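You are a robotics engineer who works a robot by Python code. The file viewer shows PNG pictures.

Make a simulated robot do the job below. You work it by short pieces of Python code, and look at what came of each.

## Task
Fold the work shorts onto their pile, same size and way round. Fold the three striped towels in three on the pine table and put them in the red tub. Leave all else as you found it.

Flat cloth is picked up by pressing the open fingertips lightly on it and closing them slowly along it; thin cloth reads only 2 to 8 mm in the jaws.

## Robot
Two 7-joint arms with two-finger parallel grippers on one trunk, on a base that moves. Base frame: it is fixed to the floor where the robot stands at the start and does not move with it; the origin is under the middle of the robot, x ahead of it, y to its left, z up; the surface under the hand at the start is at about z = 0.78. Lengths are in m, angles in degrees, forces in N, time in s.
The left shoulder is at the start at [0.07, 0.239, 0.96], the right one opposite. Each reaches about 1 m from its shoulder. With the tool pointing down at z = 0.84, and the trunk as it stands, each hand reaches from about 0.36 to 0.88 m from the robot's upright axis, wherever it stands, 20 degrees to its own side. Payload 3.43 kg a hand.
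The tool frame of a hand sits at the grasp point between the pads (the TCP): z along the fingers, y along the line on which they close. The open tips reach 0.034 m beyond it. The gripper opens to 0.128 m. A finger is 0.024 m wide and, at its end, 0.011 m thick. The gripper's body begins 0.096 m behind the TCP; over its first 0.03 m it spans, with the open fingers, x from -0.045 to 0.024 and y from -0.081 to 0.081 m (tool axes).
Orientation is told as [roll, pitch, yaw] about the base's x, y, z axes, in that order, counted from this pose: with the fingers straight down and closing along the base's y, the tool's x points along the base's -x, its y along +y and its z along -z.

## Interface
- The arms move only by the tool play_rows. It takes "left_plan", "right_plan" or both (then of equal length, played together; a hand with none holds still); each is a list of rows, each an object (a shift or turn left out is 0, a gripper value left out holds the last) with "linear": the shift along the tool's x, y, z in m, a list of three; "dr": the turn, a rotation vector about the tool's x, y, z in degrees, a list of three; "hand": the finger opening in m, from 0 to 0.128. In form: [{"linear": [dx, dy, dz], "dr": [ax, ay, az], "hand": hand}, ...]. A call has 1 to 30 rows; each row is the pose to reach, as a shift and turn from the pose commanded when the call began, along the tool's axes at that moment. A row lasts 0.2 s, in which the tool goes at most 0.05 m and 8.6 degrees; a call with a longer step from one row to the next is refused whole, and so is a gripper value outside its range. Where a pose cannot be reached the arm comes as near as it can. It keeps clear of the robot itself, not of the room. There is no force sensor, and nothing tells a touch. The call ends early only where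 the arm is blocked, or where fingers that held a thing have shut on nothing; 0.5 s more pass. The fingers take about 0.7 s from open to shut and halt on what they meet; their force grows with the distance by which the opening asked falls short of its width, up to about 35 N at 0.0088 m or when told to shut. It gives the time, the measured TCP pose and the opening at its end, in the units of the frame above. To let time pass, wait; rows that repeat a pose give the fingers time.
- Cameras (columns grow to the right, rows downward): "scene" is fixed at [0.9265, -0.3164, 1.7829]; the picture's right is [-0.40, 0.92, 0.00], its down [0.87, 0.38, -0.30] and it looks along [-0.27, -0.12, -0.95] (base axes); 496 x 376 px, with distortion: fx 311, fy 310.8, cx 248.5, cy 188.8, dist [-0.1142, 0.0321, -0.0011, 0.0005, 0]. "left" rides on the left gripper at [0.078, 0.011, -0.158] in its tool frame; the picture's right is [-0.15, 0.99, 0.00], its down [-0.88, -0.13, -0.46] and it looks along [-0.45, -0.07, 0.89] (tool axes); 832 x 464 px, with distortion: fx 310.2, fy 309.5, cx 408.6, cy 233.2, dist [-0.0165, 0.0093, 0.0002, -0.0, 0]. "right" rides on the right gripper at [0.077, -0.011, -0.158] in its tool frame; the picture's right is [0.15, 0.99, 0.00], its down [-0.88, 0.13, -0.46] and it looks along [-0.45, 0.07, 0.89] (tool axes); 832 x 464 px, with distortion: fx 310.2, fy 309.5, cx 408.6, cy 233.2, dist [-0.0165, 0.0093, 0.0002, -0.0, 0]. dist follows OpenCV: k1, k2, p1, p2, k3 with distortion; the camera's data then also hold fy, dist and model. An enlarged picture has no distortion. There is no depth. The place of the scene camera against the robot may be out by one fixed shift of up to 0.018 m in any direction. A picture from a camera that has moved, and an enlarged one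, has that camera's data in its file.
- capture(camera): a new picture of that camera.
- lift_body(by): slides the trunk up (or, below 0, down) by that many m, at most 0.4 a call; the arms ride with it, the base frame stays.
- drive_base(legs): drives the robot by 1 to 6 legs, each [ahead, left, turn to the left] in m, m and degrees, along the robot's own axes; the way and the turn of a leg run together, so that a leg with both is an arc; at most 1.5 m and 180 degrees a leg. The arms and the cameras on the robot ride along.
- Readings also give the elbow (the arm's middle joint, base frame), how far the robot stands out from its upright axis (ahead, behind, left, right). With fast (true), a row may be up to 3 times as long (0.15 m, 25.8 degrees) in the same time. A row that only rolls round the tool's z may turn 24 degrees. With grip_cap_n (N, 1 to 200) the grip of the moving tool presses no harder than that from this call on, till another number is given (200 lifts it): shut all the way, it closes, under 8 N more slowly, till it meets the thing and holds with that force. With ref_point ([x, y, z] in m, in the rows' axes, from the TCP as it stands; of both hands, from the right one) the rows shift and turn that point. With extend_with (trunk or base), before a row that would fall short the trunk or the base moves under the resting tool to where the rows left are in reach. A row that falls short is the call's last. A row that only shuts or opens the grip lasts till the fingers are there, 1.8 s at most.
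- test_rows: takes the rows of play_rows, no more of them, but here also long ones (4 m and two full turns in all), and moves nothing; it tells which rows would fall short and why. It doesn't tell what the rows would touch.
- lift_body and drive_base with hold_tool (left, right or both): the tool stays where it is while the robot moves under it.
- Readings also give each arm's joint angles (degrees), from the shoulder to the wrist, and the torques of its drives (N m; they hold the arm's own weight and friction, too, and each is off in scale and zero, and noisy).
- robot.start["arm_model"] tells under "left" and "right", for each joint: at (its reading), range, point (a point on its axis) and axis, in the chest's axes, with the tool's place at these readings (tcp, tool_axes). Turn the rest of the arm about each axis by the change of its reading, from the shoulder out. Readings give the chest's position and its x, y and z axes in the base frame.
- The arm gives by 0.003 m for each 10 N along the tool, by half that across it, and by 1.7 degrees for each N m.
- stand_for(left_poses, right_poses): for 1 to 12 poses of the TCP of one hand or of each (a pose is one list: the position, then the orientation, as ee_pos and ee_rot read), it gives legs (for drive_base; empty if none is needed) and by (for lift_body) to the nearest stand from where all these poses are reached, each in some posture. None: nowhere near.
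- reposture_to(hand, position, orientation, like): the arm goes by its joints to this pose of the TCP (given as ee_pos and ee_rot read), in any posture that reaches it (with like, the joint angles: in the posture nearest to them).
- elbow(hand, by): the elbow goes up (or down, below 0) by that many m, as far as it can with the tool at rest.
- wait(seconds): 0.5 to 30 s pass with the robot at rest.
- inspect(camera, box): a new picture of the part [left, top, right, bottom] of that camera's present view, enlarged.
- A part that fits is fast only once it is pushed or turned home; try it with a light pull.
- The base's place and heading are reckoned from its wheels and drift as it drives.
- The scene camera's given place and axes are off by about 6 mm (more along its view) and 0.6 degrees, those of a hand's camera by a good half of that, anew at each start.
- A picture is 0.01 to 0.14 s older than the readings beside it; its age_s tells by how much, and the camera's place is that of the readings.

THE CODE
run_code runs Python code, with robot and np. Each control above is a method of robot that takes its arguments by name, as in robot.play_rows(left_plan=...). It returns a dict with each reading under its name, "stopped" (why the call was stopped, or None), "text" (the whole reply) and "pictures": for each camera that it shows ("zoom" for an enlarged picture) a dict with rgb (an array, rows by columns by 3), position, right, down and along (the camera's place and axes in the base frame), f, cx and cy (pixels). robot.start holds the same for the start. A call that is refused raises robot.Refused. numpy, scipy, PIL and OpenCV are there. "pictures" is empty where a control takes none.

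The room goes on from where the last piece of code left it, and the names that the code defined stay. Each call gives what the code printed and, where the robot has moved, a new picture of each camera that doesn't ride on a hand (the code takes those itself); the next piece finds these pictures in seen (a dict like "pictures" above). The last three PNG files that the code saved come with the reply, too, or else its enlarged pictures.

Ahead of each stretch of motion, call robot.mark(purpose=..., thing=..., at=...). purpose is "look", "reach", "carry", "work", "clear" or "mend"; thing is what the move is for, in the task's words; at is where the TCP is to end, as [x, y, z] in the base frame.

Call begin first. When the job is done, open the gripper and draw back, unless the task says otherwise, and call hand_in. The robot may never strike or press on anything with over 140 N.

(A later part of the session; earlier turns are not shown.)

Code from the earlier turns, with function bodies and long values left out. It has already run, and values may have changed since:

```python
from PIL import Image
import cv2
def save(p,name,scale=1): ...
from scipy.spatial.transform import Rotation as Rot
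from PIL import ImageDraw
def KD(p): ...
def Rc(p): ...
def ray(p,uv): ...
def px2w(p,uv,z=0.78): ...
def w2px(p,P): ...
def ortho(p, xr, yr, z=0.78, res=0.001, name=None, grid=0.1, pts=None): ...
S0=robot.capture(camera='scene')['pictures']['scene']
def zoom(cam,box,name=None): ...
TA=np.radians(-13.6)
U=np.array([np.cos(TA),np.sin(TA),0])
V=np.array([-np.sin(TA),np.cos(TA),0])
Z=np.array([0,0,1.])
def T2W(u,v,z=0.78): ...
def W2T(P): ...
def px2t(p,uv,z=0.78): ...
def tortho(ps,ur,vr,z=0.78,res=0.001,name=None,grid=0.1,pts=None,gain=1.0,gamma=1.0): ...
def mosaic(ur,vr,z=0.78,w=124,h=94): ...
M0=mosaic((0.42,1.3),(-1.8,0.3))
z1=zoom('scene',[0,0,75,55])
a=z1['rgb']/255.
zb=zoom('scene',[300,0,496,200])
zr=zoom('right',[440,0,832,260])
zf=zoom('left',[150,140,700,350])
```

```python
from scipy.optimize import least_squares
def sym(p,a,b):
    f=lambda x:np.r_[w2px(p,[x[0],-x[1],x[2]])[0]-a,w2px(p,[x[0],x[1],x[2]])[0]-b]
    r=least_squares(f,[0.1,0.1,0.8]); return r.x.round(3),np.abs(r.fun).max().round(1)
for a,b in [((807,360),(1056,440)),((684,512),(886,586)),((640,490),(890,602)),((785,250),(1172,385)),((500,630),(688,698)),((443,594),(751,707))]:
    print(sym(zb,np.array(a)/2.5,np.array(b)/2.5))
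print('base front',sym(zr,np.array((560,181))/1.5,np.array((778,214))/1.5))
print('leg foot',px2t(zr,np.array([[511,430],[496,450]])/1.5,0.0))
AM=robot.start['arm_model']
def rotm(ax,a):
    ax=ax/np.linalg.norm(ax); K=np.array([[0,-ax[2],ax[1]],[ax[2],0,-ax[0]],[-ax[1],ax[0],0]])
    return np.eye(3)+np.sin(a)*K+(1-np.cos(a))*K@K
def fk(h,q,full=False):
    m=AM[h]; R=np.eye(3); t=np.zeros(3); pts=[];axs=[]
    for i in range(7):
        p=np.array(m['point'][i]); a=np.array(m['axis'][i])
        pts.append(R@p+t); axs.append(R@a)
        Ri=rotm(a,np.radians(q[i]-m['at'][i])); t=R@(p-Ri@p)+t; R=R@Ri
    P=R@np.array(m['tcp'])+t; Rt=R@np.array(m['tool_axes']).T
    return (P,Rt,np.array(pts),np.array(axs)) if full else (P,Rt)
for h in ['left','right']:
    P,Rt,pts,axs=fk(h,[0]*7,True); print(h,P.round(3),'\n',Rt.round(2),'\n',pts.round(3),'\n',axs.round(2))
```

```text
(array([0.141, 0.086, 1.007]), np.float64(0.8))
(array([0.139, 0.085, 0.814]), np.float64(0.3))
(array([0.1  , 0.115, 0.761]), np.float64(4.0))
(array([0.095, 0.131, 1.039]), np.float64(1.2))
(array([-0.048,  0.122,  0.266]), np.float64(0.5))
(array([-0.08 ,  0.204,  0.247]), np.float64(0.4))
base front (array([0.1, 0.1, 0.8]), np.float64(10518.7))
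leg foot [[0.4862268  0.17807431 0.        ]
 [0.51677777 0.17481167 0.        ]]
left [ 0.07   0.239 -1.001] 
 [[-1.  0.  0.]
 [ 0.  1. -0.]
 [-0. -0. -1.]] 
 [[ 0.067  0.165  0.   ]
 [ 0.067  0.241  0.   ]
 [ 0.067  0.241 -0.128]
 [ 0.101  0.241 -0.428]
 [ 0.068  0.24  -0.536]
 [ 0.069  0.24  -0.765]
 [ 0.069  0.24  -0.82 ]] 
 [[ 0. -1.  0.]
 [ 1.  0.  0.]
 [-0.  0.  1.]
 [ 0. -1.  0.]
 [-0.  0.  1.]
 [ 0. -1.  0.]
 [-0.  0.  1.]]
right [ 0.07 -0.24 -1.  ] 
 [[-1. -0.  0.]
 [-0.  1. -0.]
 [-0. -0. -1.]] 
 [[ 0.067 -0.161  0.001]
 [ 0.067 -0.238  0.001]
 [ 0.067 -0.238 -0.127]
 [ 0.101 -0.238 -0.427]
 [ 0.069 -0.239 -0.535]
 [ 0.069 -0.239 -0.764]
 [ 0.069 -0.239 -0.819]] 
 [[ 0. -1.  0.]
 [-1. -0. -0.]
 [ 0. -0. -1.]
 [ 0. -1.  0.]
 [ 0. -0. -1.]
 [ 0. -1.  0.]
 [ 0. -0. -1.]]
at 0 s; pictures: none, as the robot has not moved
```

```python
from scipy.spatial.transform import Slerp
from scipy.interpolate import PchipInterpolator
R0M=np.diag([-1.,1,-1])
def rpy2R(e): return Rot.from_euler('xyz',e,degrees=True).as_matrix()@R0M
def R2rpy(R): return Rot.from_matrix(R@R0M.T).as_euler('xyz',degrees=True)
def Rz(a): return Rot.from_euler('z',a,degrees=True).as_matrix()
def ori(yaw=0,tilt=0,az=0):
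    """tool axes in table frame: yaw about vertical (0 = closing along v); then fingers tilted by tilt toward azimuth az (0=+u, 90=+v)"""
    ax=np.array([np.sin(np.radians(az)),-np.cos(np.radians(az)),0])
    return Rot.from_rotvec(ax*np.radians(tilt)).as_matrix()@Rz(yaw)@R0M
def ik(h,P,R,q0,w=0.02):
    rg=np.array(AM[h]['range']); mid=rg.mean(1); half=(rg[:,1]-rg[:,0])/2
    q=np.array(q0,float)
    for it in range(60):
        p,r,pts,axs=fk(h,q,True)
        e=np.r_[P-p,0.25*Rot.from_matrix(R@r.T).as_rotvec()]
        J=np.vstack([np.cross(axs,p-pts).T,0.25*axs.T])
        s=(q-mid)/half
        Wt=np.diag(np.clip(1-np.abs(s)**6,0.02,1))
        Jp=Wt@J.T@np.linalg.inv(J@Wt@J.T+1e-4*np.eye(6))
        dq=Jp@e+(np.eye(7)-Jp@J)@(-0.15*s**5)*(it<45)
        dq*=min(1,0.25/np.abs(dq).max())
        q=np.clip(q+np.degrees(dq),rg[:,0]+1,rg[:,1]-1)
    p,r,pts,axs=fk(h,q,True)
    return q,np.linalg.norm(P-p),np.degrees(Rot.from_matrix(R@r.T).magnitude()),np.minimum(q-rg[:,0],rg[:,1]-q).min(),pts
def simpath(h,stand,poses,q0=None,verbose=True):
    u0,v0,hd,zc=stand; Rb=Rz(hd); o=np.array([u0,v0,zc]); q=q0 if q0 is not None else AM[h]['at']; worst=0;mm=999
    for tip,R in poses:
        P=np.array(tip)-0.034*R[:,2]
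        q,ep,er,mg,pts=ik(h,Rb.T@(P-o),Rb.T@R,q)
        worst=max(worst,ep+er*0.004); mm=min(mm,mg)
        if verbose: print(h,np.round(tip,2),'q',q.round(0),'err %.3f %.1f mg %.0f'%(ep,er,mg),'elbow',(Rb@pts[3]+o).round(2),'wrist',(Rb@pts[5]+o).round(2))
    return worst,mm,q
def arc(ug,uf,v,t0,t1,n=7,hs=0.8):
    r=ug-uf
    return [((uf+r*np.cos(a),v,0.785+hs*abs(r)*np.sin(a)),ori(0,t0+(t1-t0)*a/np.pi,0)) for a in np.linspace(0,np.pi,n)]
for st in [(0.33,-0.86,0,1.2),(0.30,-0.88,10,1.2),(0.33,-0.86,0,1.1)]:
    print(st)
    simpath('left',st,arc(1.04,0.85,-0.62,0,50))
    simpath('right',st,arc(1.15,0.85,-1.04,10,50))
print('behind',px2t(zb,np.array([[860,85],[680,0],[900,150]])/2.5,0))
```

```text
(0.33, -0.86, 0, 1.2)
left [ 1.04 -0.62  0.78] q [  81.   31.  -98.   72.  -94.   76. -138.] err 0.000 0.0 mg 34 elbow [ 0.78 -0.43  1.14] wrist [ 1.04 -0.62  1.06]
left [ 1.01 -0.62  0.86] q [  88.   39.  -98.   92.  -99.   76. -126.] err 0.000 0.0 mg 39 elbow [ 0.75 -0.37  1.18] wrist [ 0.98 -0.62  1.13]
left [ 0.94 -0.62  0.92] q [  92.   48.  -98.  115. -107.   78. -110.] err 0.000 0.0 mg 29 elbow [ 0.71 -0.32  1.21] wrist [ 0.87 -0.62  1.18]
left [ 0.85 -0.62  0.94] q [  93.   54.  -97.  139. -118.   84.  -93.] err 0.000 0.0 mg 5 elbow [ 0.67 -0.29  1.21] wrist [ 0.74 -0.62  1.18]
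left [ 0.76 -0.62  0.92] q [  87.   58. -105.  143. -139.   94.  -76.] err 0.123 18.4 mg 1 elbow [ 0.65 -0.27  1.18] wrist [ 0.7  -0.6   1.12]
left [ 0.69 -0.62  0.86] q [  92.   32. -146.  143. -163.  114.  -34.] err 0.166 30.1 mg 1 elbow [ 0.77 -0.41  1.19] wrist [ 0.63 -0.65  0.99]
left [ 0.66 -0.62  0.78] q [  73.   11. -146.  143. -163.  114.  -14.] err 0.107 17.3 mg 1 elbow [ 0.8  -0.56  1.05] wrist [ 0.53 -0.73  0.94]
right [ 1.15 -1.04  0.78] q [  81.   17.  -98.   49.  -95.   68. -145.] err 0.000 0.0 mg 27 elbow [ 0.81 -1.19  1.13] wrist [ 1.1  -1.04  1.05]
right [ 1.11 -1.04  0.9 ] q [  91.   28.  -98.   78. -100.   72. -128.] err 0.000 0.0 mg 43 elbow [ 0.79 -1.27  1.21] wrist [ 1.03 -1.04  1.16]
right [ 1.   -1.04  0.99] q [ 101.   39.  -99.  109. -105.   78. -107.] err 0.000 0.0 mg 35 elbow [ 0.74 -1.34  1.26] wrist [ 0.89 -1.04  1.24]
right [ 0.85 -1.04  1.02] q [ 109.   45. -100.  141. -109.   85.  -82.] err 0.000 0.0 mg 3 elbow [ 0.71 -1.38  1.3 ] wrist [ 0.71 -1.04  1.26]
right [ 0.7  -1.04  0.99] q [ 116.   39. -113.  143. -120.   95.  -45.] err 0.190 30.7 mg 1 elbow [ 0.72 -1.34  1.35] wrist [ 0.7  -1.02  1.24]
right [ 0.59 -1.04  0.91] q [  91.  -22. -146.  143. -130.  114.   39.] err 0.189 39.4 mg 1 elbow [ 0.79 -0.92  1.18] wrist [ 0.51 -0.9   0.99]
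right [ 0.55 -1.04  0.78] q [  58.  -22. -146.  143. -124.  114.   43.] err 0.117 44.9 mg 1 elbow [ 0.71 -0.92  0.97] wrist [ 0.38 -0.9   0.96]
(0.3, -0.88, 10, 1.2)
left [ 1.04 -0.62  0.78] q [  80.   11.  -96.   46.  -91.   78. -155.] err 0.000 0.0 mg 17 elbow [ 0.73 -0.51  1.13] wrist [ 1.04 -0.62  1.06]
left [ 1.01 -0.62  0.86] q [  88.   23.  -98.   73.  -95.   75. -138.] err 0.000 0.0 mg 34 elbow [ 0.7  -0.43  1.18] wrist [ 0.98 -0.62  1.13]
left [ 0.94 -0.62  0.92] q [  93.   34.  -99.  100. -103.   74. -120.] err 0.000 0.0 mg 41 elbow [ 0.66 -0.36  1.22] wrist [ 0.87 -0.62  1.18]
left [ 0.85 -0.62  0.94] q [  94.   43.  -98.  126. -115.   77. -103.] err 0.000 0.0 mg 18 elbow [ 0.61 -0.31  1.22] wrist [ 0.74 -0.62  1.18]
left [ 0.76 -0.62  0.92] q [  86.   48.  -99.  143. -135.   87.  -88.] err 0.034 4.8 mg 1 elbow [ 0.58 -0.28  1.17] wrist [ 0.63 -0.61  1.14]
left [ 0.69 -0.62  0.86] q [  99.   33. -146.  143. -163.   92.  -49.] err 0.120 18.8 mg 1 elbow [ 0.65 -0.35  1.23] wrist [ 0.59 -0.61  1.03]
left [ 0.66 -0.62  0.78] q [  83.   15. -146.  143. -163.  112.  -30.] err 0.053 19.0 mg 1 elbow [ 0.71 -0.46  1.12] wrist [ 0.52 -0.69  0.96]
right [ 1.15 -1.04  0.78] q [  81.   28.  -98.   53.  -96.   68. -142.] err 0.000 0.0 mg 30 elbow [ 0.82 -1.2   1.13] wrist [ 1.1  -1.04  1.05]
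right [ 1.11 -1.04  0.9 ] q [  91.   39.  -97.   80. -102.   73. -126.] err 0.000 0.0 mg 42 elbow [ 0.8  -1.28  1.2 ] wrist [ 1.03 -1.04  1.16]
right [ 1.   -1.04  0.99] q [ 100.   49.  -98.  111. -106.   80. -106.] err 0.000 0.0 mg 33 elbow [ 0.76 -1.35  1.25] wrist [ 0.89 -1.04  1.24]
right [ 0.85 -1.04  1.02] q [ 109.   54. -101.  143. -109.   88.  -81.] err 0.000 0.0 mg 1 elbow [ 0.73 -1.38  1.29] wrist [ 0.71 -1.04  1.26]
right [ 0.7  -1.04  0.99] q [ 118.   46. -116.  143. -118.   97.  -42.] err 0.190 32.1 mg 1 elbow [ 0.74 -1.33  1.34] wrist [ 0.71 -1.01  1.24]
right [ 0.59 -1.04  0.91] q [  88.  -22. -146.  143. -121.  114.   49.] err 0.173 38.9 mg 1 elbow [ 0.76 -0.86  1.16] wrist [ 0.47 -0.89  0.98]
right [ 0.55 -1.04  0.78] q [  57.  -22. -146.  143. -117.  114.   50.] err 0.108 40.0 mg 1 elbow [ 0.69 -0.87  0.97] wrist [ 0.35 -0.91  0.96]
(0.33, -0.86, 0, 1.1)
left [ 1.04 -0.62  0.78] q [  90.   33.  -98.   76.  -88.   82. -137.] err 0.000 0.0 mg 33 elbow [ 0.77 -0.41  1.1 ] wrist [ 1.04 -0.62  1.06]
left [ 1.01 -0.62  0.86] q [  98.   39.  -98.   93.  -91.   82. -127.] err 0.000 0.0 mg 33 elbow [ 0.75 -0.37  1.14] wrist [ 0.98 -0.62  1.13]
left [ 0.94 -0.62  0.92] q [ 105.   47.  -98.  114.  -95.   82. -113.] err 0.000 0.0 mg 30 elbow [ 0.7  -0.33  1.18] wrist [ 0.87 -0.62  1.18]
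left [ 0.85 -0.62  0.94] q [ 109.   54.  -97.  137. -101.   85.  -96.] err 0.000 0.0 mg 7 elbow [ 0.66 -0.29  1.19] wrist [ 0.74 -0.62  1.18]
left [ 0.76 -0.62  0.92] q [ 109.   59.  -99.  143. -112.   90.  -77.] err 0.114 18.1 mg 1 elbow [ 0.63 -0.27  1.18] wrist [ 0.71 -0.6   1.16]
left [ 0.69 -0.62  0.86] q [ 105.   63. -126.  143. -149.  109.  -62.] err 0.272 45.2 mg 1 elbow [ 0.61 -0.25  1.14] wrist [ 0.7  -0.55  1.02]
left [ 0.66 -0.62  0.78] q [  88.   15. -146.  143. -163.  114.  -16.] err 0.177 20.0 mg 1 elbow [ 0.81 -0.52  1.06] wrist [ 0.6  -0.71  0.88]
right [ 1.15 -1.04  0.78] q [  89.   19.  -98.   55.  -92.   75. -143.] err 0.000 0.0 mg 29 elbow [ 0.81 -1.21  1.09] wrist [ 1.1  -1.04  1.05]
right [ 1.11 -1.04  0.9 ] q [ 100.   28.  -98.   77.  -93.   78. -130.] err 0.000 0.0 mg 37 elbow [ 0.78 -1.27  1.16] wrist [ 1.03 -1.04  1.16]
right [ 1.   -1.04  0.99] q [ 111.   38.  -98.  106.  -94.   81. -112.] err 0.000 0.0 mg 34 elbow [ 0.73 -1.34  1.23] wrist [ 0.89 -1.04  1.24]
right [ 0.85 -1.04  1.02] q [122.  45. -97. 136. -93.  85. -89.] err 0.000 0.0 mg 8 elbow [ 0.68 -1.38  1.27] wrist [ 0.71 -1.04  1.26]
right [ 0.7  -1.04  0.99] q [130.  43. -93. 143. -90.  87. -59.] err 0.134 21.8 mg 1 elbow [ 0.65 -1.37  1.32] wrist [ 0.64 -1.03  1.29]
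right [ 0.59 -1.04  0.91] q [135.  19. -96. 143. -95.  89.  -8.] err 0.290 47.8 mg 1 elbow [ 0.69 -1.21  1.39] wrist [ 0.6  -0.91  1.26]
right [ 0.55 -1.04  0.78] q [  50.  -22. -146.  143.  -83.  114.   72.] err 0.136 61.1 mg 1 elbow [ 0.68 -0.92  0.83] wrist [ 0.34 -0.9   0.86]
behind [[-1.465495   -0.1918797   0.        ]
 [-1.44875603 -0.53522758  0.        ]
 [-1.37767527 -0.0723849   0.        ]]
at 0 s; pictures: none, as the robot has not moved
```

```python
ST=dict(robot.start); CMD={}
def sync(r,hands=('left','right')):
    global ST
    ST=r
    for h in hands: CMD[h]=(np.array(r[h+'_ee_pos'],float),rpy2R(r[h+'_ee_rot']))
sync(robot.start)
OFF=np.zeros(3)   # true table frame -> odometry table frame: du, dv, dyaw(deg) about PIV
PIV=np.array([0.8,-0.8,0])
RT=Rz(-13.6)
def t2o(P): return RT@(Rz(OFF[2])@(np.array(P,float)-PIV)+PIV+np.array([OFF[0],OFF[1],0]))
def o2t(P): return Rz(-OFF[2])@(RT.T@np.array(P,float)-PIV-np.array([OFF[0],OFF[1],0]))+PIV
def Rt2o(R): return RT@Rz(OFF[2])@R
def Ro2t(R): return (RT@Rz(OFF[2])).T@R
def tipnow(h,meas=True):
    P,R=(np.array(ST[h+'_ee_pos']),rpy2R(ST[h+'_ee_rot'])) if meas else CMD[h]
    return o2t(P+0.034*R[:,2]),Ro2t(R)
def standnow():
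    x,y,hd=ST['robot x, y, heading']; p=o2t([x,y,0]); return p[0],p[1],hd+13.6-OFF[2],ST['chest position'][2]
def status():
    print('t',ST['time'],'stopped',ST.get('stopped'),'stand',np.round(standnow(),3))
    for h in ['left','right']:
        p,R=tipnow(h); pc,_=tipnow(h,False)
        print(h,'tip',p.round(4),'err',((p-pc)*1000).round(1),'dir',R[:,2].round(2),'y',R[:,1].round(2),'w',ST[h+'_gripper_width'],'q',ST[h+'_joint angles'])
def leg_to(frm,to):
    th=np.radians(to[2]-frm[2]); d=Rz(-frm[2])[:2,:2]@(np.array(to[:2])-np.array(frm[:2]))
    if abs(th)>1e-4:
        Vm=np.array([[np.sin(th),-(1-np.cos(th))],[1-np.cos(th),np.sin(th)]])/th; d=np.linalg.solve(Vm,d)
    return [float(d[0]),float(d[1]),float(np.degrees(th))]
def drive(*goals,hold=None):
    cur=standnow()[:3]; legs=[]
    for g in goals: legs.append(leg_to(cur,g)); cur=g
    r=robot.drive_base(legs=legs,**({'hold_tool':hold} if hold else {})); sync(r); status(); return r
def lift(by,hold=None):
    r=robot.lift_body(by=by,**({'hold_tool':hold} if hold else {})); sync(r); return r
def mark(purpose,thing,tip): robot.mark(purpose=purpose,thing=thing,at=[float(x) for x in t2o(np.array(tip)+[0,0,0.034])])
def cam(c): return robot.capture(camera=c)['pictures'][c]
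mark('reach','work shorts',(0.66,-0.88,1.15))
lift(0.2)
r=drive((0.10,-0.86,0))
print(r['text'])
R1=cam('right'); L1=cam('left'); save(R1,'right.png',1.5); save(L1,'left.png',1.5)
```

```text
t 8.3 stopped None stand [ 0.087 -0.863 -0.7    1.16 ]
left tip [ 0.6477 -0.8952  1.1496] err [0. 0. 0.] dir [-0.  0. -1.] y [0.01 1.   0.  ] w 0.1281 q [118.9, 11.2, -91.0, 84.9, -62.2, 96.9, -104.8]
right tip [ 0.4786 -1.3419  1.0926] err [0. 0. 0.] dir [-0.  0. -1.] y [0.01 1.   0.  ] w 0.1281 q [159.3, 78.2, -132.4, 119.5, -66.5, 106.7, -140.1]
time: 8.3
left_ee_pos: [0.4191, -1.0225, 1.1836]
left_ee_rot: [0.1, 0.1, -14.4]
left_gripper_width: 0.1281
left_joint angles: [118.9, 11.2, -91.0, 84.9, -62.2, 96.9, -104.8]
left_joint torques: [22.64, 4.32, 5.15, -4.16, 0.15, 0.1, 0.0]
left_elbow: [0.384, -0.687, 1.366]
right_ee_pos: [0.1497, -1.4169, 1.1266]
right_ee_rot: [0.1, 0.2, -14.4]
right_gripper_width: 0.1281
right_joint angles: [159.3, 78.2, -132.4, 119.5, -66.5, 106.7, -140.1]
right_joint torques: [11.38, -21.34, 10.82, -1.15, -0.02, -0.21, 0.14]
right_elbow: [-0.154, -1.523, 1.257]
trunk travel left (down, up): [-0.64, 0.3]
robot x, y, heading: [-0.1184, -0.8594, -14.3]
stands out: [0.61, 0.3, 0.35, 0.74]
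chest position: [-0.1145, -0.8615, 1.1599]
chest axes: [[0.9687, -0.2482, -0.0034], [0.2482, 0.9687, 0.0024], [0.0027, -0.0032, 1.0]]
at 8 s; pictures: scene, right.png, left.png
```

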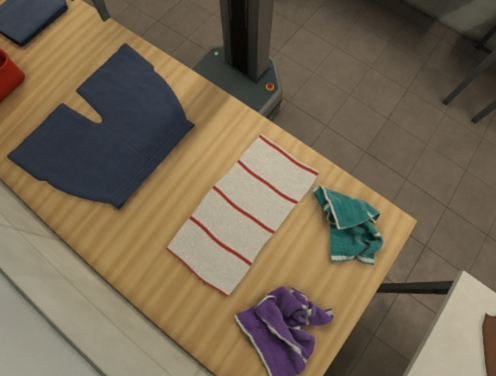

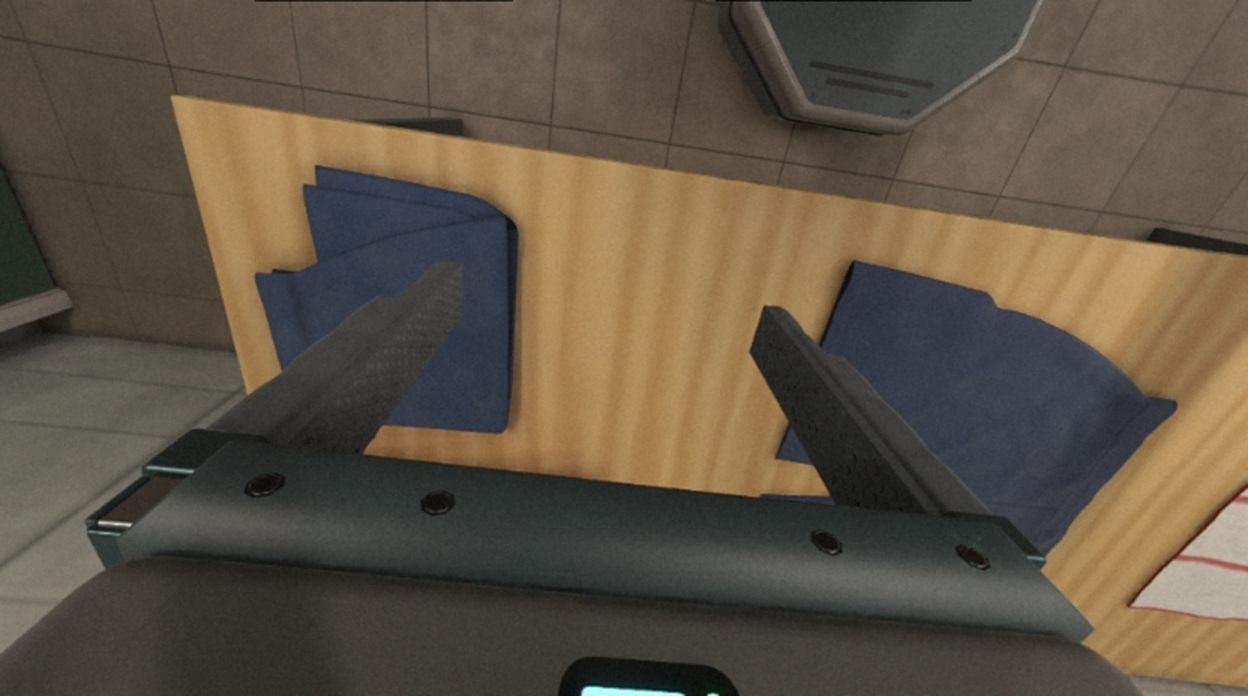

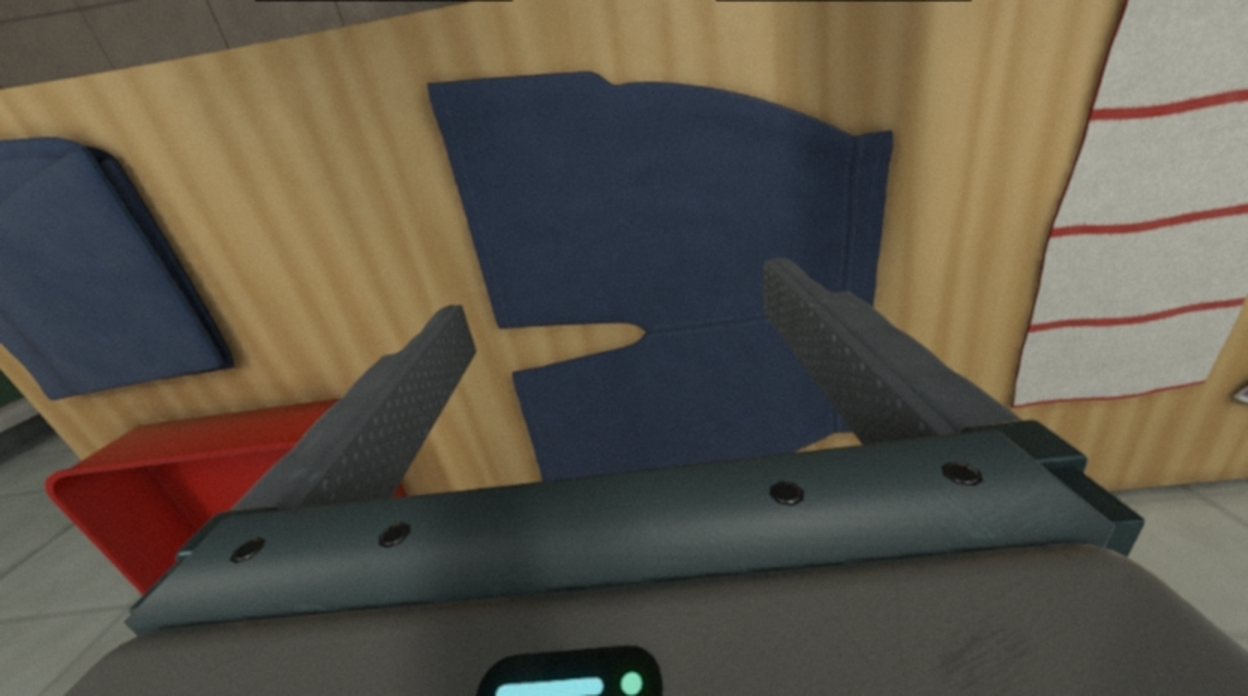

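```python
zp=zoom('right',[140,90,380,310]); a=zp['rgb']/255.
Image.fromarray(np.clip(255*a**0.65,0,255).astype(np.uint8)).resize((1248,696),Image.LANCZOS).save('z1.png')
zl=zoom('left',[0,70,200,290])
A=tortho([R1,zp],(0.42,0.92),(-1.85,-1.35),z=0.81,res=0.0008,name='a.png',gamma=0.7,grid=0.05)
B=tortho([L1,zl],(0.42,0.92),(-1.85,-1.35),z=0.81,res=0.0008,name='b.png',gamma=0.7,grid=0.05)
Image.fromarray(np.hstack([np.array(Image.open('a.png')),np.array(Image.open('b.png'))])).save('z2.png')
tortho(L1,(0.4,1.3),(-1.8,-0.1),res=0.00125,name='o1.png',gamma=0.7)
print('R',px2t(R1,np.array([[855,261],[1175,401],[776,458],[173,96],[1130,606]])/1.5).round(3))
print('L',px2t(L1,np.array([[429,84],[892,131],[498,327],[513,372],[646,333],[1014,405]])/1.5).round(3))
print('legs',px2t(R1,np.array([[462,121],[1155,229]])/1.5,0).round(3))
```

```text
R [[ 0.512 -1.064  0.78 ]
 [ 0.636 -0.581  0.78 ]
 [ 0.796 -1.07   0.78 ]
 [ 0.441 -1.772  0.78 ]
 [ 1.031 -0.374  0.78 ]]
L [[ 0.514 -1.069  0.78 ]
 [ 0.639 -0.582  0.78 ]
 [ 0.799 -1.073  0.78 ]
 [ 0.869 -1.071  0.78 ]
 [ 0.839 -0.881  0.78 ]
 [ 1.041 -0.364  0.78 ]]
legs [[ 0.467 -1.72   0.   ]
 [ 0.485  0.168  0.   ]]
at 8 s; pictures: b.png, z2.png, o1.png
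```

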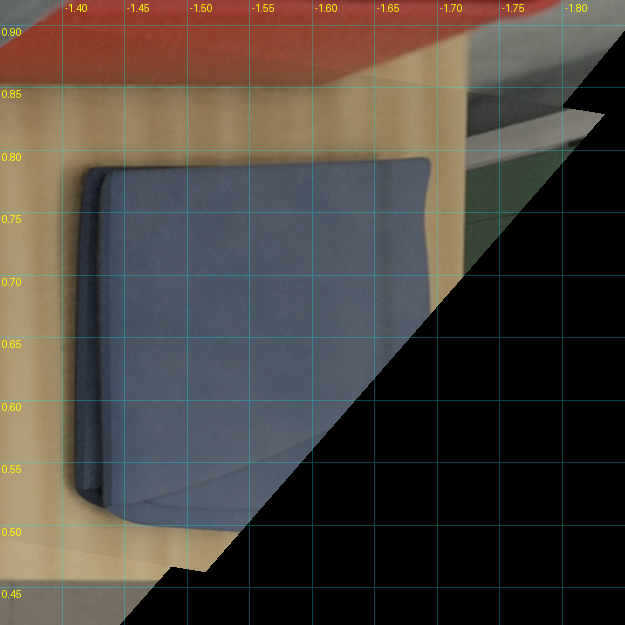

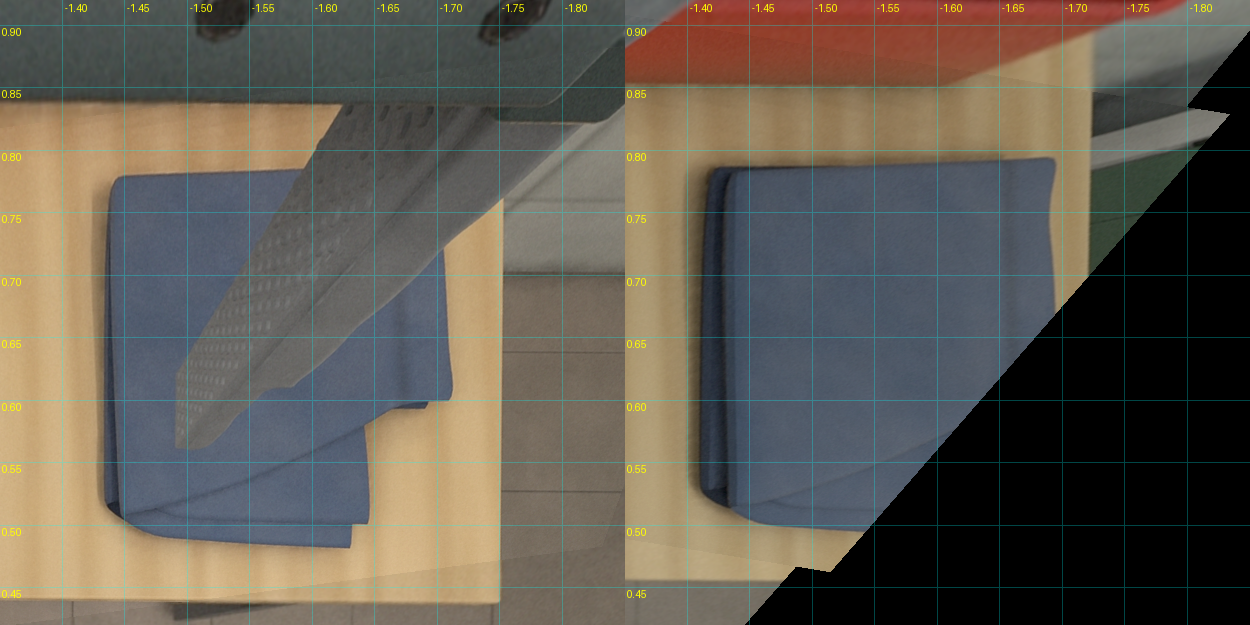

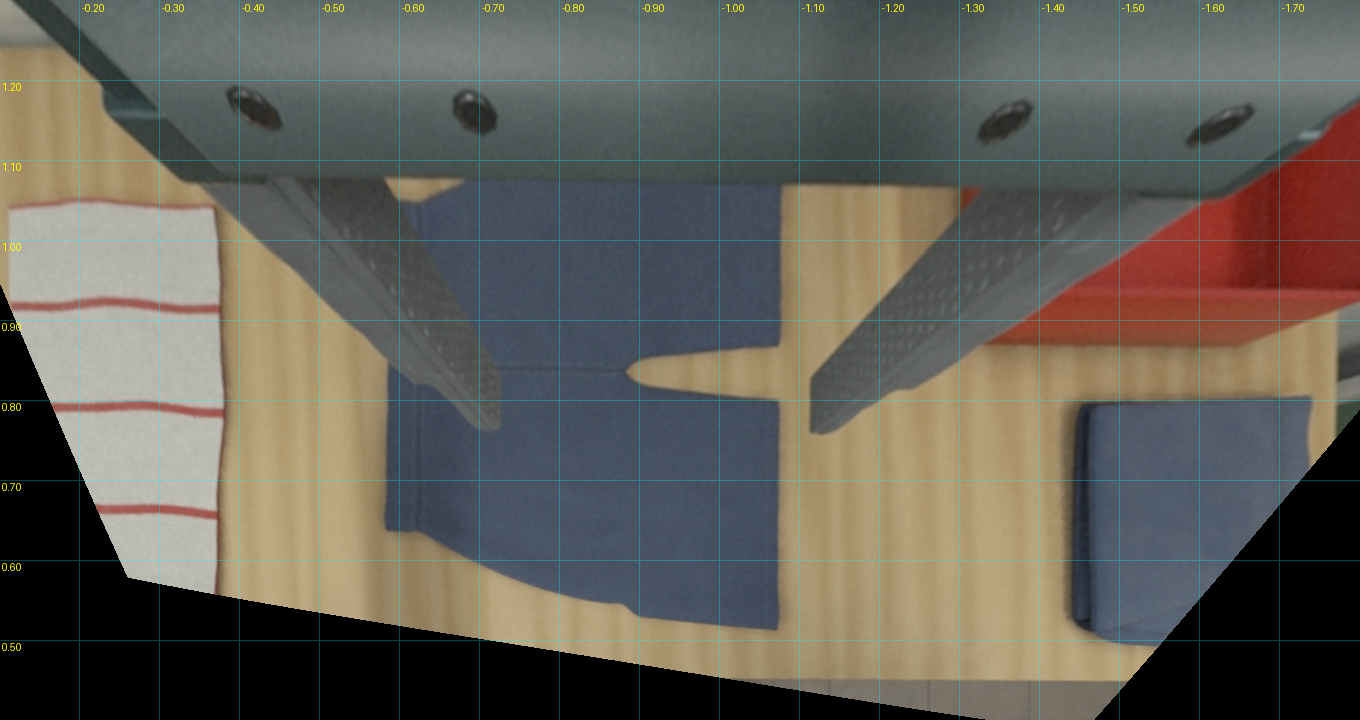

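```python
OFF[:]=[-0.012,0.002,0]
def fixcam(p):
    q=dict(p); M=RT@Rz(-OFF[2])@RT.T
    q['position']=RT@o2t(p['position'])
    for k in ['right','down','along']: q[k]=M@np.array(p[k])
    return q
def arc2(ug,uf,v,angs,tilts,k=0.96):
    r=ug-uf
    return [((uf+r*np.cos(np.radians(a)),v,0.785+k*abs(r)*np.sin(np.radians(a))),ori(0,t,0)) for a,t in zip(angs,tilts)]
for zc in [1.16]:
  for u0 in [0.34]:
    st=(u0,-0.84,0,zc); print(st)
    w,m,ql=simpath('left',st,arc2(1.04,0.85,-0.635,[0,25,45],[0,5,15]))
    w,m,qr=simpath('right',st,arc2(1.157,0.85,-1.035,[0,30,62],[5,8,15]))
    for u1 in [0.06,0.0]:
        st=(u1,-0.84,0,zc); print(st)
        simpath('left',st,arc2(1.04,0.85,-0.635,[135,160,180],[15,40,55]),ql)
        simpath('right',st,arc2(1.157,0.85,-1.035,[118,140,160,180],[15,30,45,55]),qr)
```

```text
(0.34, -0.84, 0, 1.16)
left [ 1.04 -0.64  0.78] q [  85.   30.  -98.   77.  -92.   79. -133.] err 0.000 0.0 mg 36 elbow [ 0.79 -0.41  1.12] wrist [ 1.04 -0.64  1.06]
left [ 1.02 -0.64  0.86] q [  92.   35.  -99.   89.  -92.   80. -125.] err 0.000 0.0 mg 35 elbow [ 0.78 -0.38  1.17] wrist [ 1.   -0.64  1.13]
left [ 0.98 -0.64  0.91] q [  98.   41.  -99.  108.  -99.   79. -112.] err 0.000 0.0 mg 36 elbow [ 0.75 -0.34  1.2 ] wrist [ 0.91 -0.64  1.17]
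right [ 1.16 -1.03  0.78] q [  83.   16.  -96.   43.  -91.   76. -152.] err 0.000 0.0 mg 20 elbow [ 0.83 -1.16  1.11] wrist [ 1.13 -1.04  1.05]
right [ 1.12 -1.03  0.93] q [  97.   26.  -97.   68.  -88.   82. -138.] err 0.000 0.0 mg 33 elbow [ 0.8  -1.23  1.21] wrist [ 1.08 -1.04  1.2 ]
right [ 0.99 -1.03  1.05] q [ 112.   38.  -99.  102.  -86.   84. -117.] err 0.000 0.0 mg 31 elbow [ 0.74 -1.32  1.29] wrist [ 0.92 -1.04  1.31]
(0.06, -0.84, 0, 1.16)
left [ 0.72 -0.64  0.91] q [  98.   40.  -99.  105.  -99.   79. -114.] err 0.000 0.0 mg 36 elbow [ 0.47 -0.35  1.2 ] wrist [ 0.65 -0.64  1.17]
left [ 0.67 -0.64  0.85] q [  82.   47. -100.  131. -145.   81.  -89.] err 0.000 0.0 mg 13 elbow [ 0.44 -0.31  1.11] wrist [ 0.5  -0.64  1.05]
left [ 0.66 -0.64  0.78] q [  98.   28. -146.  132. -163.   83.  -43.] err 0.036 11.5 mg 1 elbow [ 0.51 -0.42  1.19] wrist [ 0.44 -0.64  0.95]
right [ 0.71 -1.03  1.05] q [ 112.   39.  -99.  103.  -86.   84. -116.] err 0.000 0.0 mg 31 elbow [ 0.46 -1.32  1.29] wrist [ 0.64 -1.04  1.31]
right [ 0.61 -1.03  0.97] q [ 105.   47. -100.  136. -112.   83.  -89.] err 0.000 0.0 mg 8 elbow [ 0.43 -1.37  1.24] wrist [ 0.48 -1.04  1.21]
right [ 0.56 -1.03  0.89] q [  92.   44. -115.  143. -152.   95.  -67.] err 0.069 9.9 mg 1 elbow [ 0.45 -1.36  1.16] wrist [ 0.42 -1.03  1.06]
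right [ 0.54 -1.03  0.78] q [  91.   19. -146.  143. -163.  106.  -31.] err 0.016 11.2 mg 1 elbow [ 0.54 -1.2   1.14] wrist [ 0.35 -1.    0.95]
(0.0, -0.84, 0, 1.16)
left [ 0.72 -0.64  0.91] q [  97.   36.  -98.   92.  -97.   77. -122.] err 0.000 0.0 mg 38 elbow [ 0.43 -0.37  1.2 ] wrist [ 0.65 -0.64  1.17]
left [ 0.67 -0.64  0.85] q [  83.   45. -100.  120. -142.   74.  -94.] err 0.000 0.0 mg 22 elbow [ 0.39 -0.32  1.12] wrist [ 0.5  -0.64  1.05]
left [ 0.66 -0.64  0.78] q [ 100.   27. -146.  123. -163.   72.  -45.] err 0.032 9.4 mg 1 elbow [ 0.45 -0.42  1.2 ] wrist [ 0.44 -0.64  0.94]
right [ 0.71 -1.03  1.05] q [ 110.   34.  -99.   90.  -86.   84. -124.] err 0.000 0.0 mg 31 elbow [ 0.42 -1.29  1.28] wrist [ 0.64 -1.04  1.31]
right [ 0.61 -1.03  0.97] q [ 103.   45.  -99.  125. -112.   80.  -97.] err 0.000 0.0 mg 19 elbow [ 0.38 -1.36  1.23] wrist [ 0.48 -1.04  1.21]
right [ 0.56 -1.03  0.89] q [  85.   47. -103.  143. -150.   90.  -80.] err 0.000 0.0 mg 1 elbow [ 0.38 -1.37  1.13] wrist [ 0.37 -1.04  1.08]
right [ 0.54 -1.03  0.78] q [  95.   25. -146.  140. -163.   94.  -39.] err 0.030 11.9 mg 1 elbow [ 0.46 -1.24  1.17] wrist [ 0.32 -1.02  0.95]
at 8 s; pictures: none, as the robot has not moved
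```

```python
GW={'left':0.128,'right':0.128}
def build(wps,step=0.042,astep=7.0,ns=None):
    """wps: {hand:[(tip,R,w),...]} equal lengths; None keeps the last. returns samples per hand"""
    K=len(next(iter(wps.values()))); full={}
    for h,l in wps.items():
        p,R=tipnow(h,False); seq=[(p,R,GW[h])]
        for w in l:
            a=seq[-1]; seq.append(a if w is None else (np.array(w[0],float) if w[0] is not None else a[0], w[1] if w[1] is not None else a[1], w[2] if len(w)>2 and w[2] is not None else a[2]))
        full[h]=seq
    n=[]
    for k in range(K):
        m=1e-3
        for s in full.values():
            tc=lambda x:x[0]-0.034*x[1][:,2]
            m=max(m,np.linalg.norm(tc(s[k+1])-tc(s[k]))/step,np.degrees(Rot.from_matrix(s[k][1].T@s[k+1][1]).magnitude())/astep)
        if ns is not None and ns[k]: m=max(m,ns[k])
        n.append(m)
    sc=1.0
    while True:
        T=np.r_[0,np.cumsum(np.array(n)*sc)]; N=int(np.ceil(T[-1]-1e-6)); T=T*N/T[-1]; ts=np.arange(1,N+1); out={}; ok=True
        for h,s in full.items():
            P=PchipInterpolator(T,np.array([x[0] for x in s]))(ts)
            Rs=Slerp(T,Rot.from_matrix([x[1] for x in s]))(np.clip(ts,0,T[-1])).as_matrix()
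            W=np.interp(ts,T,[x[2] for x in s])
            tc=np.vstack([s[0][0]-0.034*s[0][1][:,2],P-0.034*Rs[:,:,2]])
            if np.linalg.norm(np.diff(tc,axis=0),axis=1).max()>max(0.0485,step*1.15): ok=False
            out[h]=list(zip(P,Rs,W))
        if ok: return out
        sc*=1.05
def torows(h,samples):
    P0,Rr=CMD[h]; rows=[]
    for p,R,w in samples:
        Ro=Rt2o(R); P=t2o(p)-0.034*Ro[:,2]
        rows.append({'linear':[float(x) for x in Rr.T@(P-P0)],'dr':[float(x) for x in Rot.from_matrix(Rr.T@Ro).as_rotvec(degrees=True)],'hand':float(np.clip(w,0,0.128))})
    return rows
def test(wps,**kw):
    S=build(wps,**kw); N=len(next(iter(S.values())))
    idx=np.unique(np.linspace(0,N-1,min(N,30)).round().astype(int))
    r=robot.test_rows(**{h+'_plan':torows(h,[s[i] for i in idx]) for h,s in S.items()}); print(N,'rows;',r['text']); return r
def play(S,quiet=False,**kw):
    global ST
    N=len(next(iter(S.values()))); nch=int(np.ceil(N/30)); b=np.linspace(0,N,nch+1).round().astype(int)
    for i in range(nch):
        r=robot.play_rows(**{h+'_plan':torows(h,s[b[i]:b[i+1]]) for h,s in S.items()},**kw); ST=r; bad=bool(r.get('stopped'))
        for h,s in S.items():
            p,R,w=s[b[i+1]-1]; Ro=Rt2o(R); CMD[h]=(t2o(p)-0.034*Ro[:,2],Ro); GW[h]=w
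            if np.linalg.norm(CMD[h][0]-r[h+'_ee_pos'])>0.015: bad=True
        if bad:
            print('!!! SHORT/STOPPED',r['text']); status(); sync(r,list(S)); raise RuntimeError('stopped')
    if not quiet: status()
    return r
def go(wps,step=0.042,astep=7.0,ns=None,**kw): return play(build(wps,step,astep,ns),**kw)
mark('reach','work shorts',(1.1,-0.83,0.85))
drive((0.345,-0.84,0))
W={'left':[((1.035,-0.635,0.85),ori(0,0,0),0.05)],'right':[((1.152,-1.035,0.85),ori(0,6,0),0.05)]}
test(W)
```

```text
t 10.8 stopped None stand [ 0.349 -0.838  0.1    1.16 ]
left tip [ 0.9076 -0.8643  1.1488] err [0. 0. 0.] dir [-0.  0. -1.] y [0. 1. 0.] w 0.1281 q [118.9, 11.2, -91.0, 84.9, -62.2, 96.9, -104.8]
right tip [ 0.7437 -1.3137  1.0925] err [0. 0. 0.] dir [-0.01  0.   -1.  ] y [0. 1. 0.] w 0.1281 q [159.2, 78.1, -132.4, 119.5, -66.6, 106.6, -140.1]
14 rows; every row is in reach
at 11 s; pictures: scene
```

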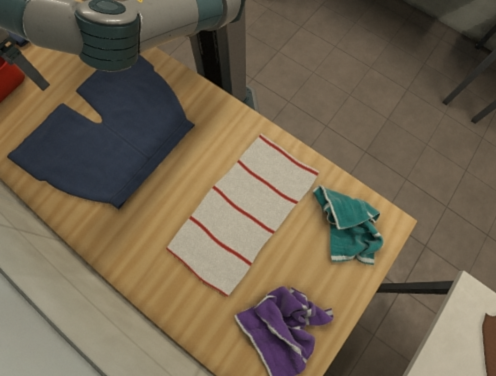

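```python
R2=fixcam(cam('right')); L2=fixcam(cam('left')); save(R2,'a.png',1.0); save(L2,'b.png',1.0)
Image.fromarray(np.vstack([R2['rgb'],L2['rgb']]).astype(np.uint8)).resize((1248,1392),Image.LANCZOS).save('z1.png')
print(px2t(R2,[[400,100]]))
tortho(L2,(0.7,1.3),(-1.7,-0.3),res=0.001,name='o1.png',gamma=0.7)
tortho(R2,(0.7,1.3),(-1.8,-0.4),res=0.001,name='o2.png',gamma=0.7)
```

```text
[[ 0.70051785 -1.3326795   0.78      ]]
at 11 s; pictures: z1.png, o1.png, o2.png
```

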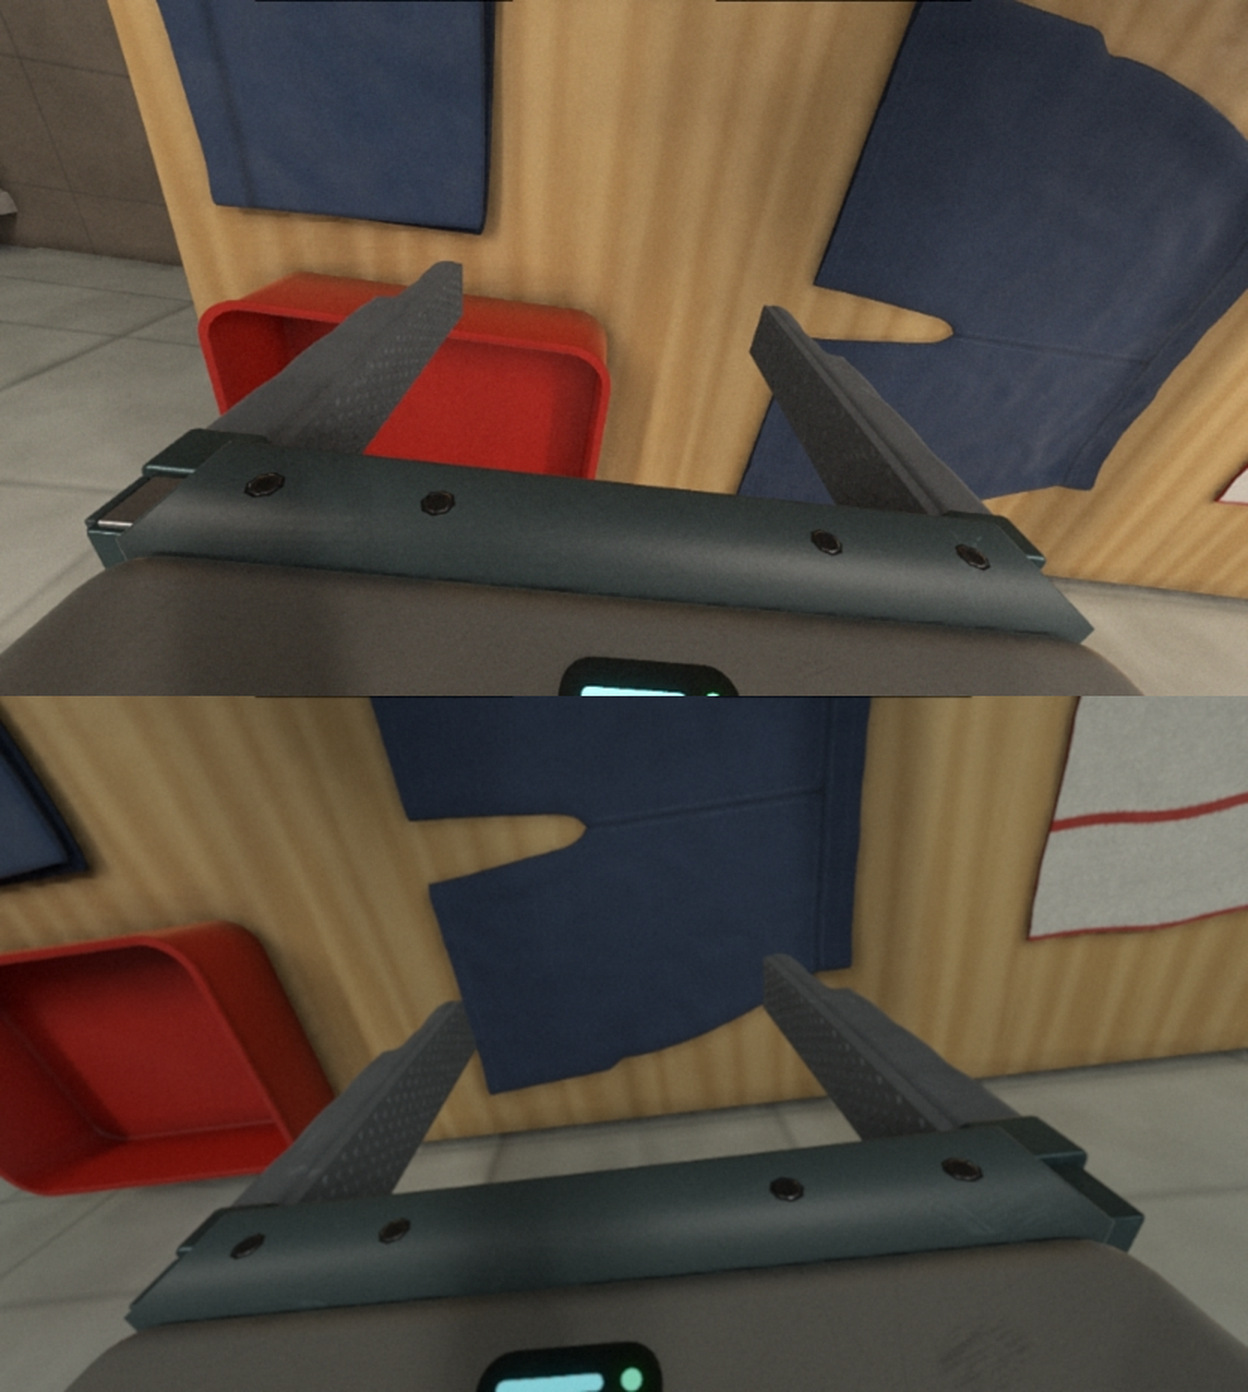

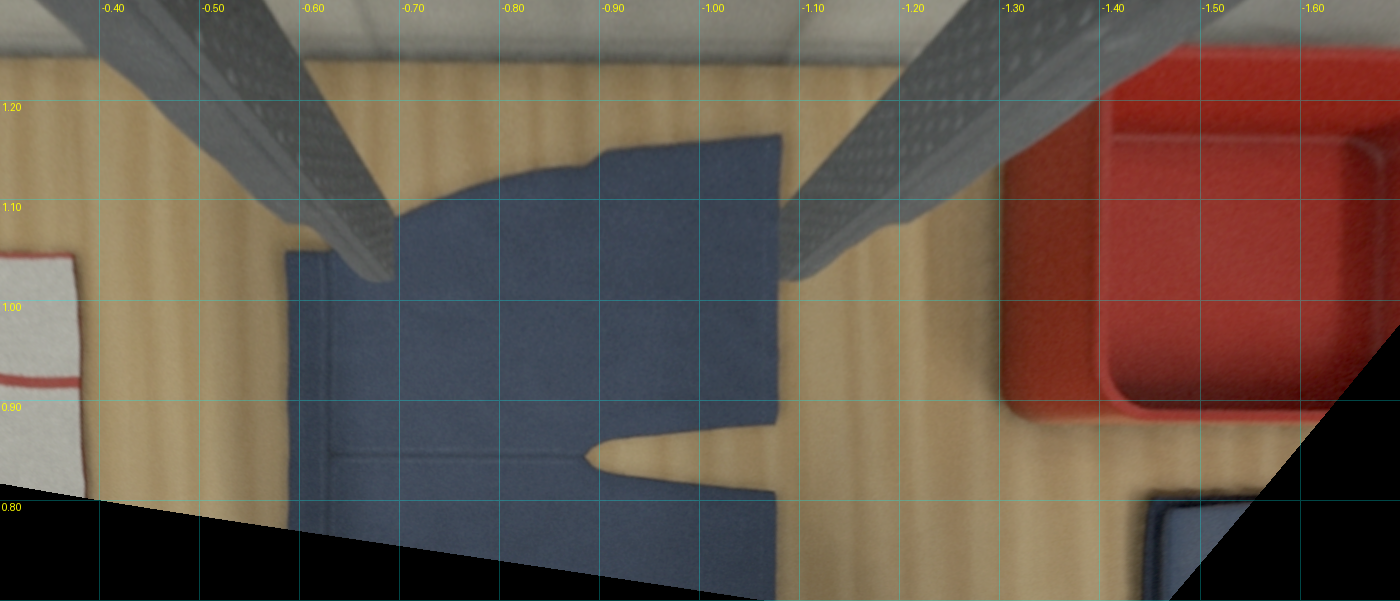

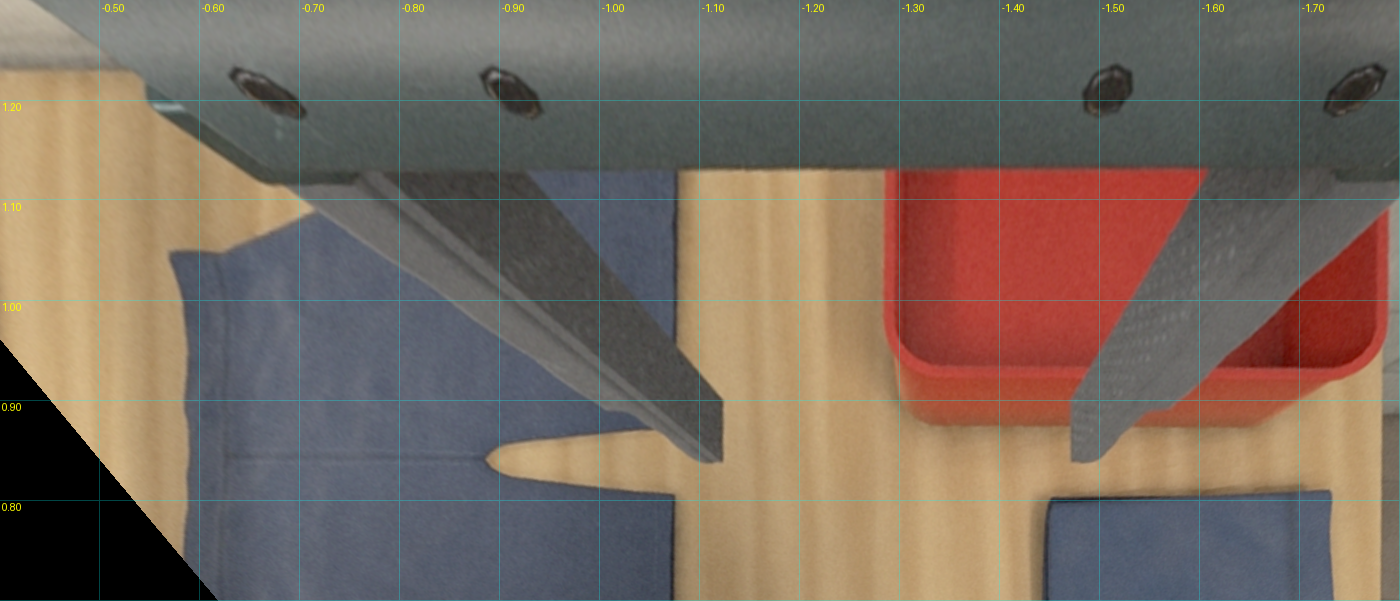

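```python
OFF[:]=[-0.017,0.002,0]
W={'left':[((1.03,-0.66,0.93),ori(0,0,0),0.06),((1.038,-0.632,0.83),ori(0,0,0),0.05)],'right':[((1.11,-1.07,0.94),ori(0,6,0),0.06),((1.152,-1.035,0.83),ori(0,6,0),0.05)]}
go(W)
def both(name='z1.png',gamma=0.7,scale=1.3):
    global PL,PR
    PL=fixcam(cam('left')); PR=fixcam(cam('right'))
    a=np.vstack([PL['rgb'],PR['rgb']])/255.
    I=Image.fromarray(np.clip(255*a**gamma,0,255).astype(np.uint8)); I.resize((int(I.width*scale),int(I.height*scale)),Image.LANCZOS).save(name)
def side(names,out):
    ims=[Image.open(n) for n in names]; I=Image.new('RGB',(sum(i.width for i in ims),max(i.height for i in ims))); x=0
    for i in ims: I.paste(i,(x,0)); x+=i.width
    I.save(out)
both()
tortho(PL,(0.9,1.2),(-0.8,-0.5),z=0.784,res=0.0005,name='a.png',gamma=0.7,grid=0.05,pts=[tipnow('left')[0]])
tortho(PR,(0.95,1.25),(-1.2,-0.9),z=0.784,res=0.0005,name='b.png',gamma=0.7,grid=0.05,pts=[tipnow('right')[0]])
side(['a.png','b.png'],'o1.png'); both()
```

```text
t 15.2 stopped None stand [ 0.354 -0.838  0.1    1.16 ]
left tip [ 1.0367 -0.6314  0.8308] err [-1.3  0.6  0.8] dir [-0.  0. -1.] y [0. 1. 0.] w 0.05 q [92.9, 32.6, -103.7, 84.4, -86.5, 78.1, -128.9]
right tip [ 1.1515 -1.0341  0.8323] err [-0.5  0.9  2.3] dir [ 0.11 -0.   -0.99] y [ 0.  1. -0.] w 0.05 q [98.5, 18.7, -121.1, 59.1, -71.7, 65.3, -144.0]
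at 15 s; pictures: scene, b.png, o1.png, z1.png
```

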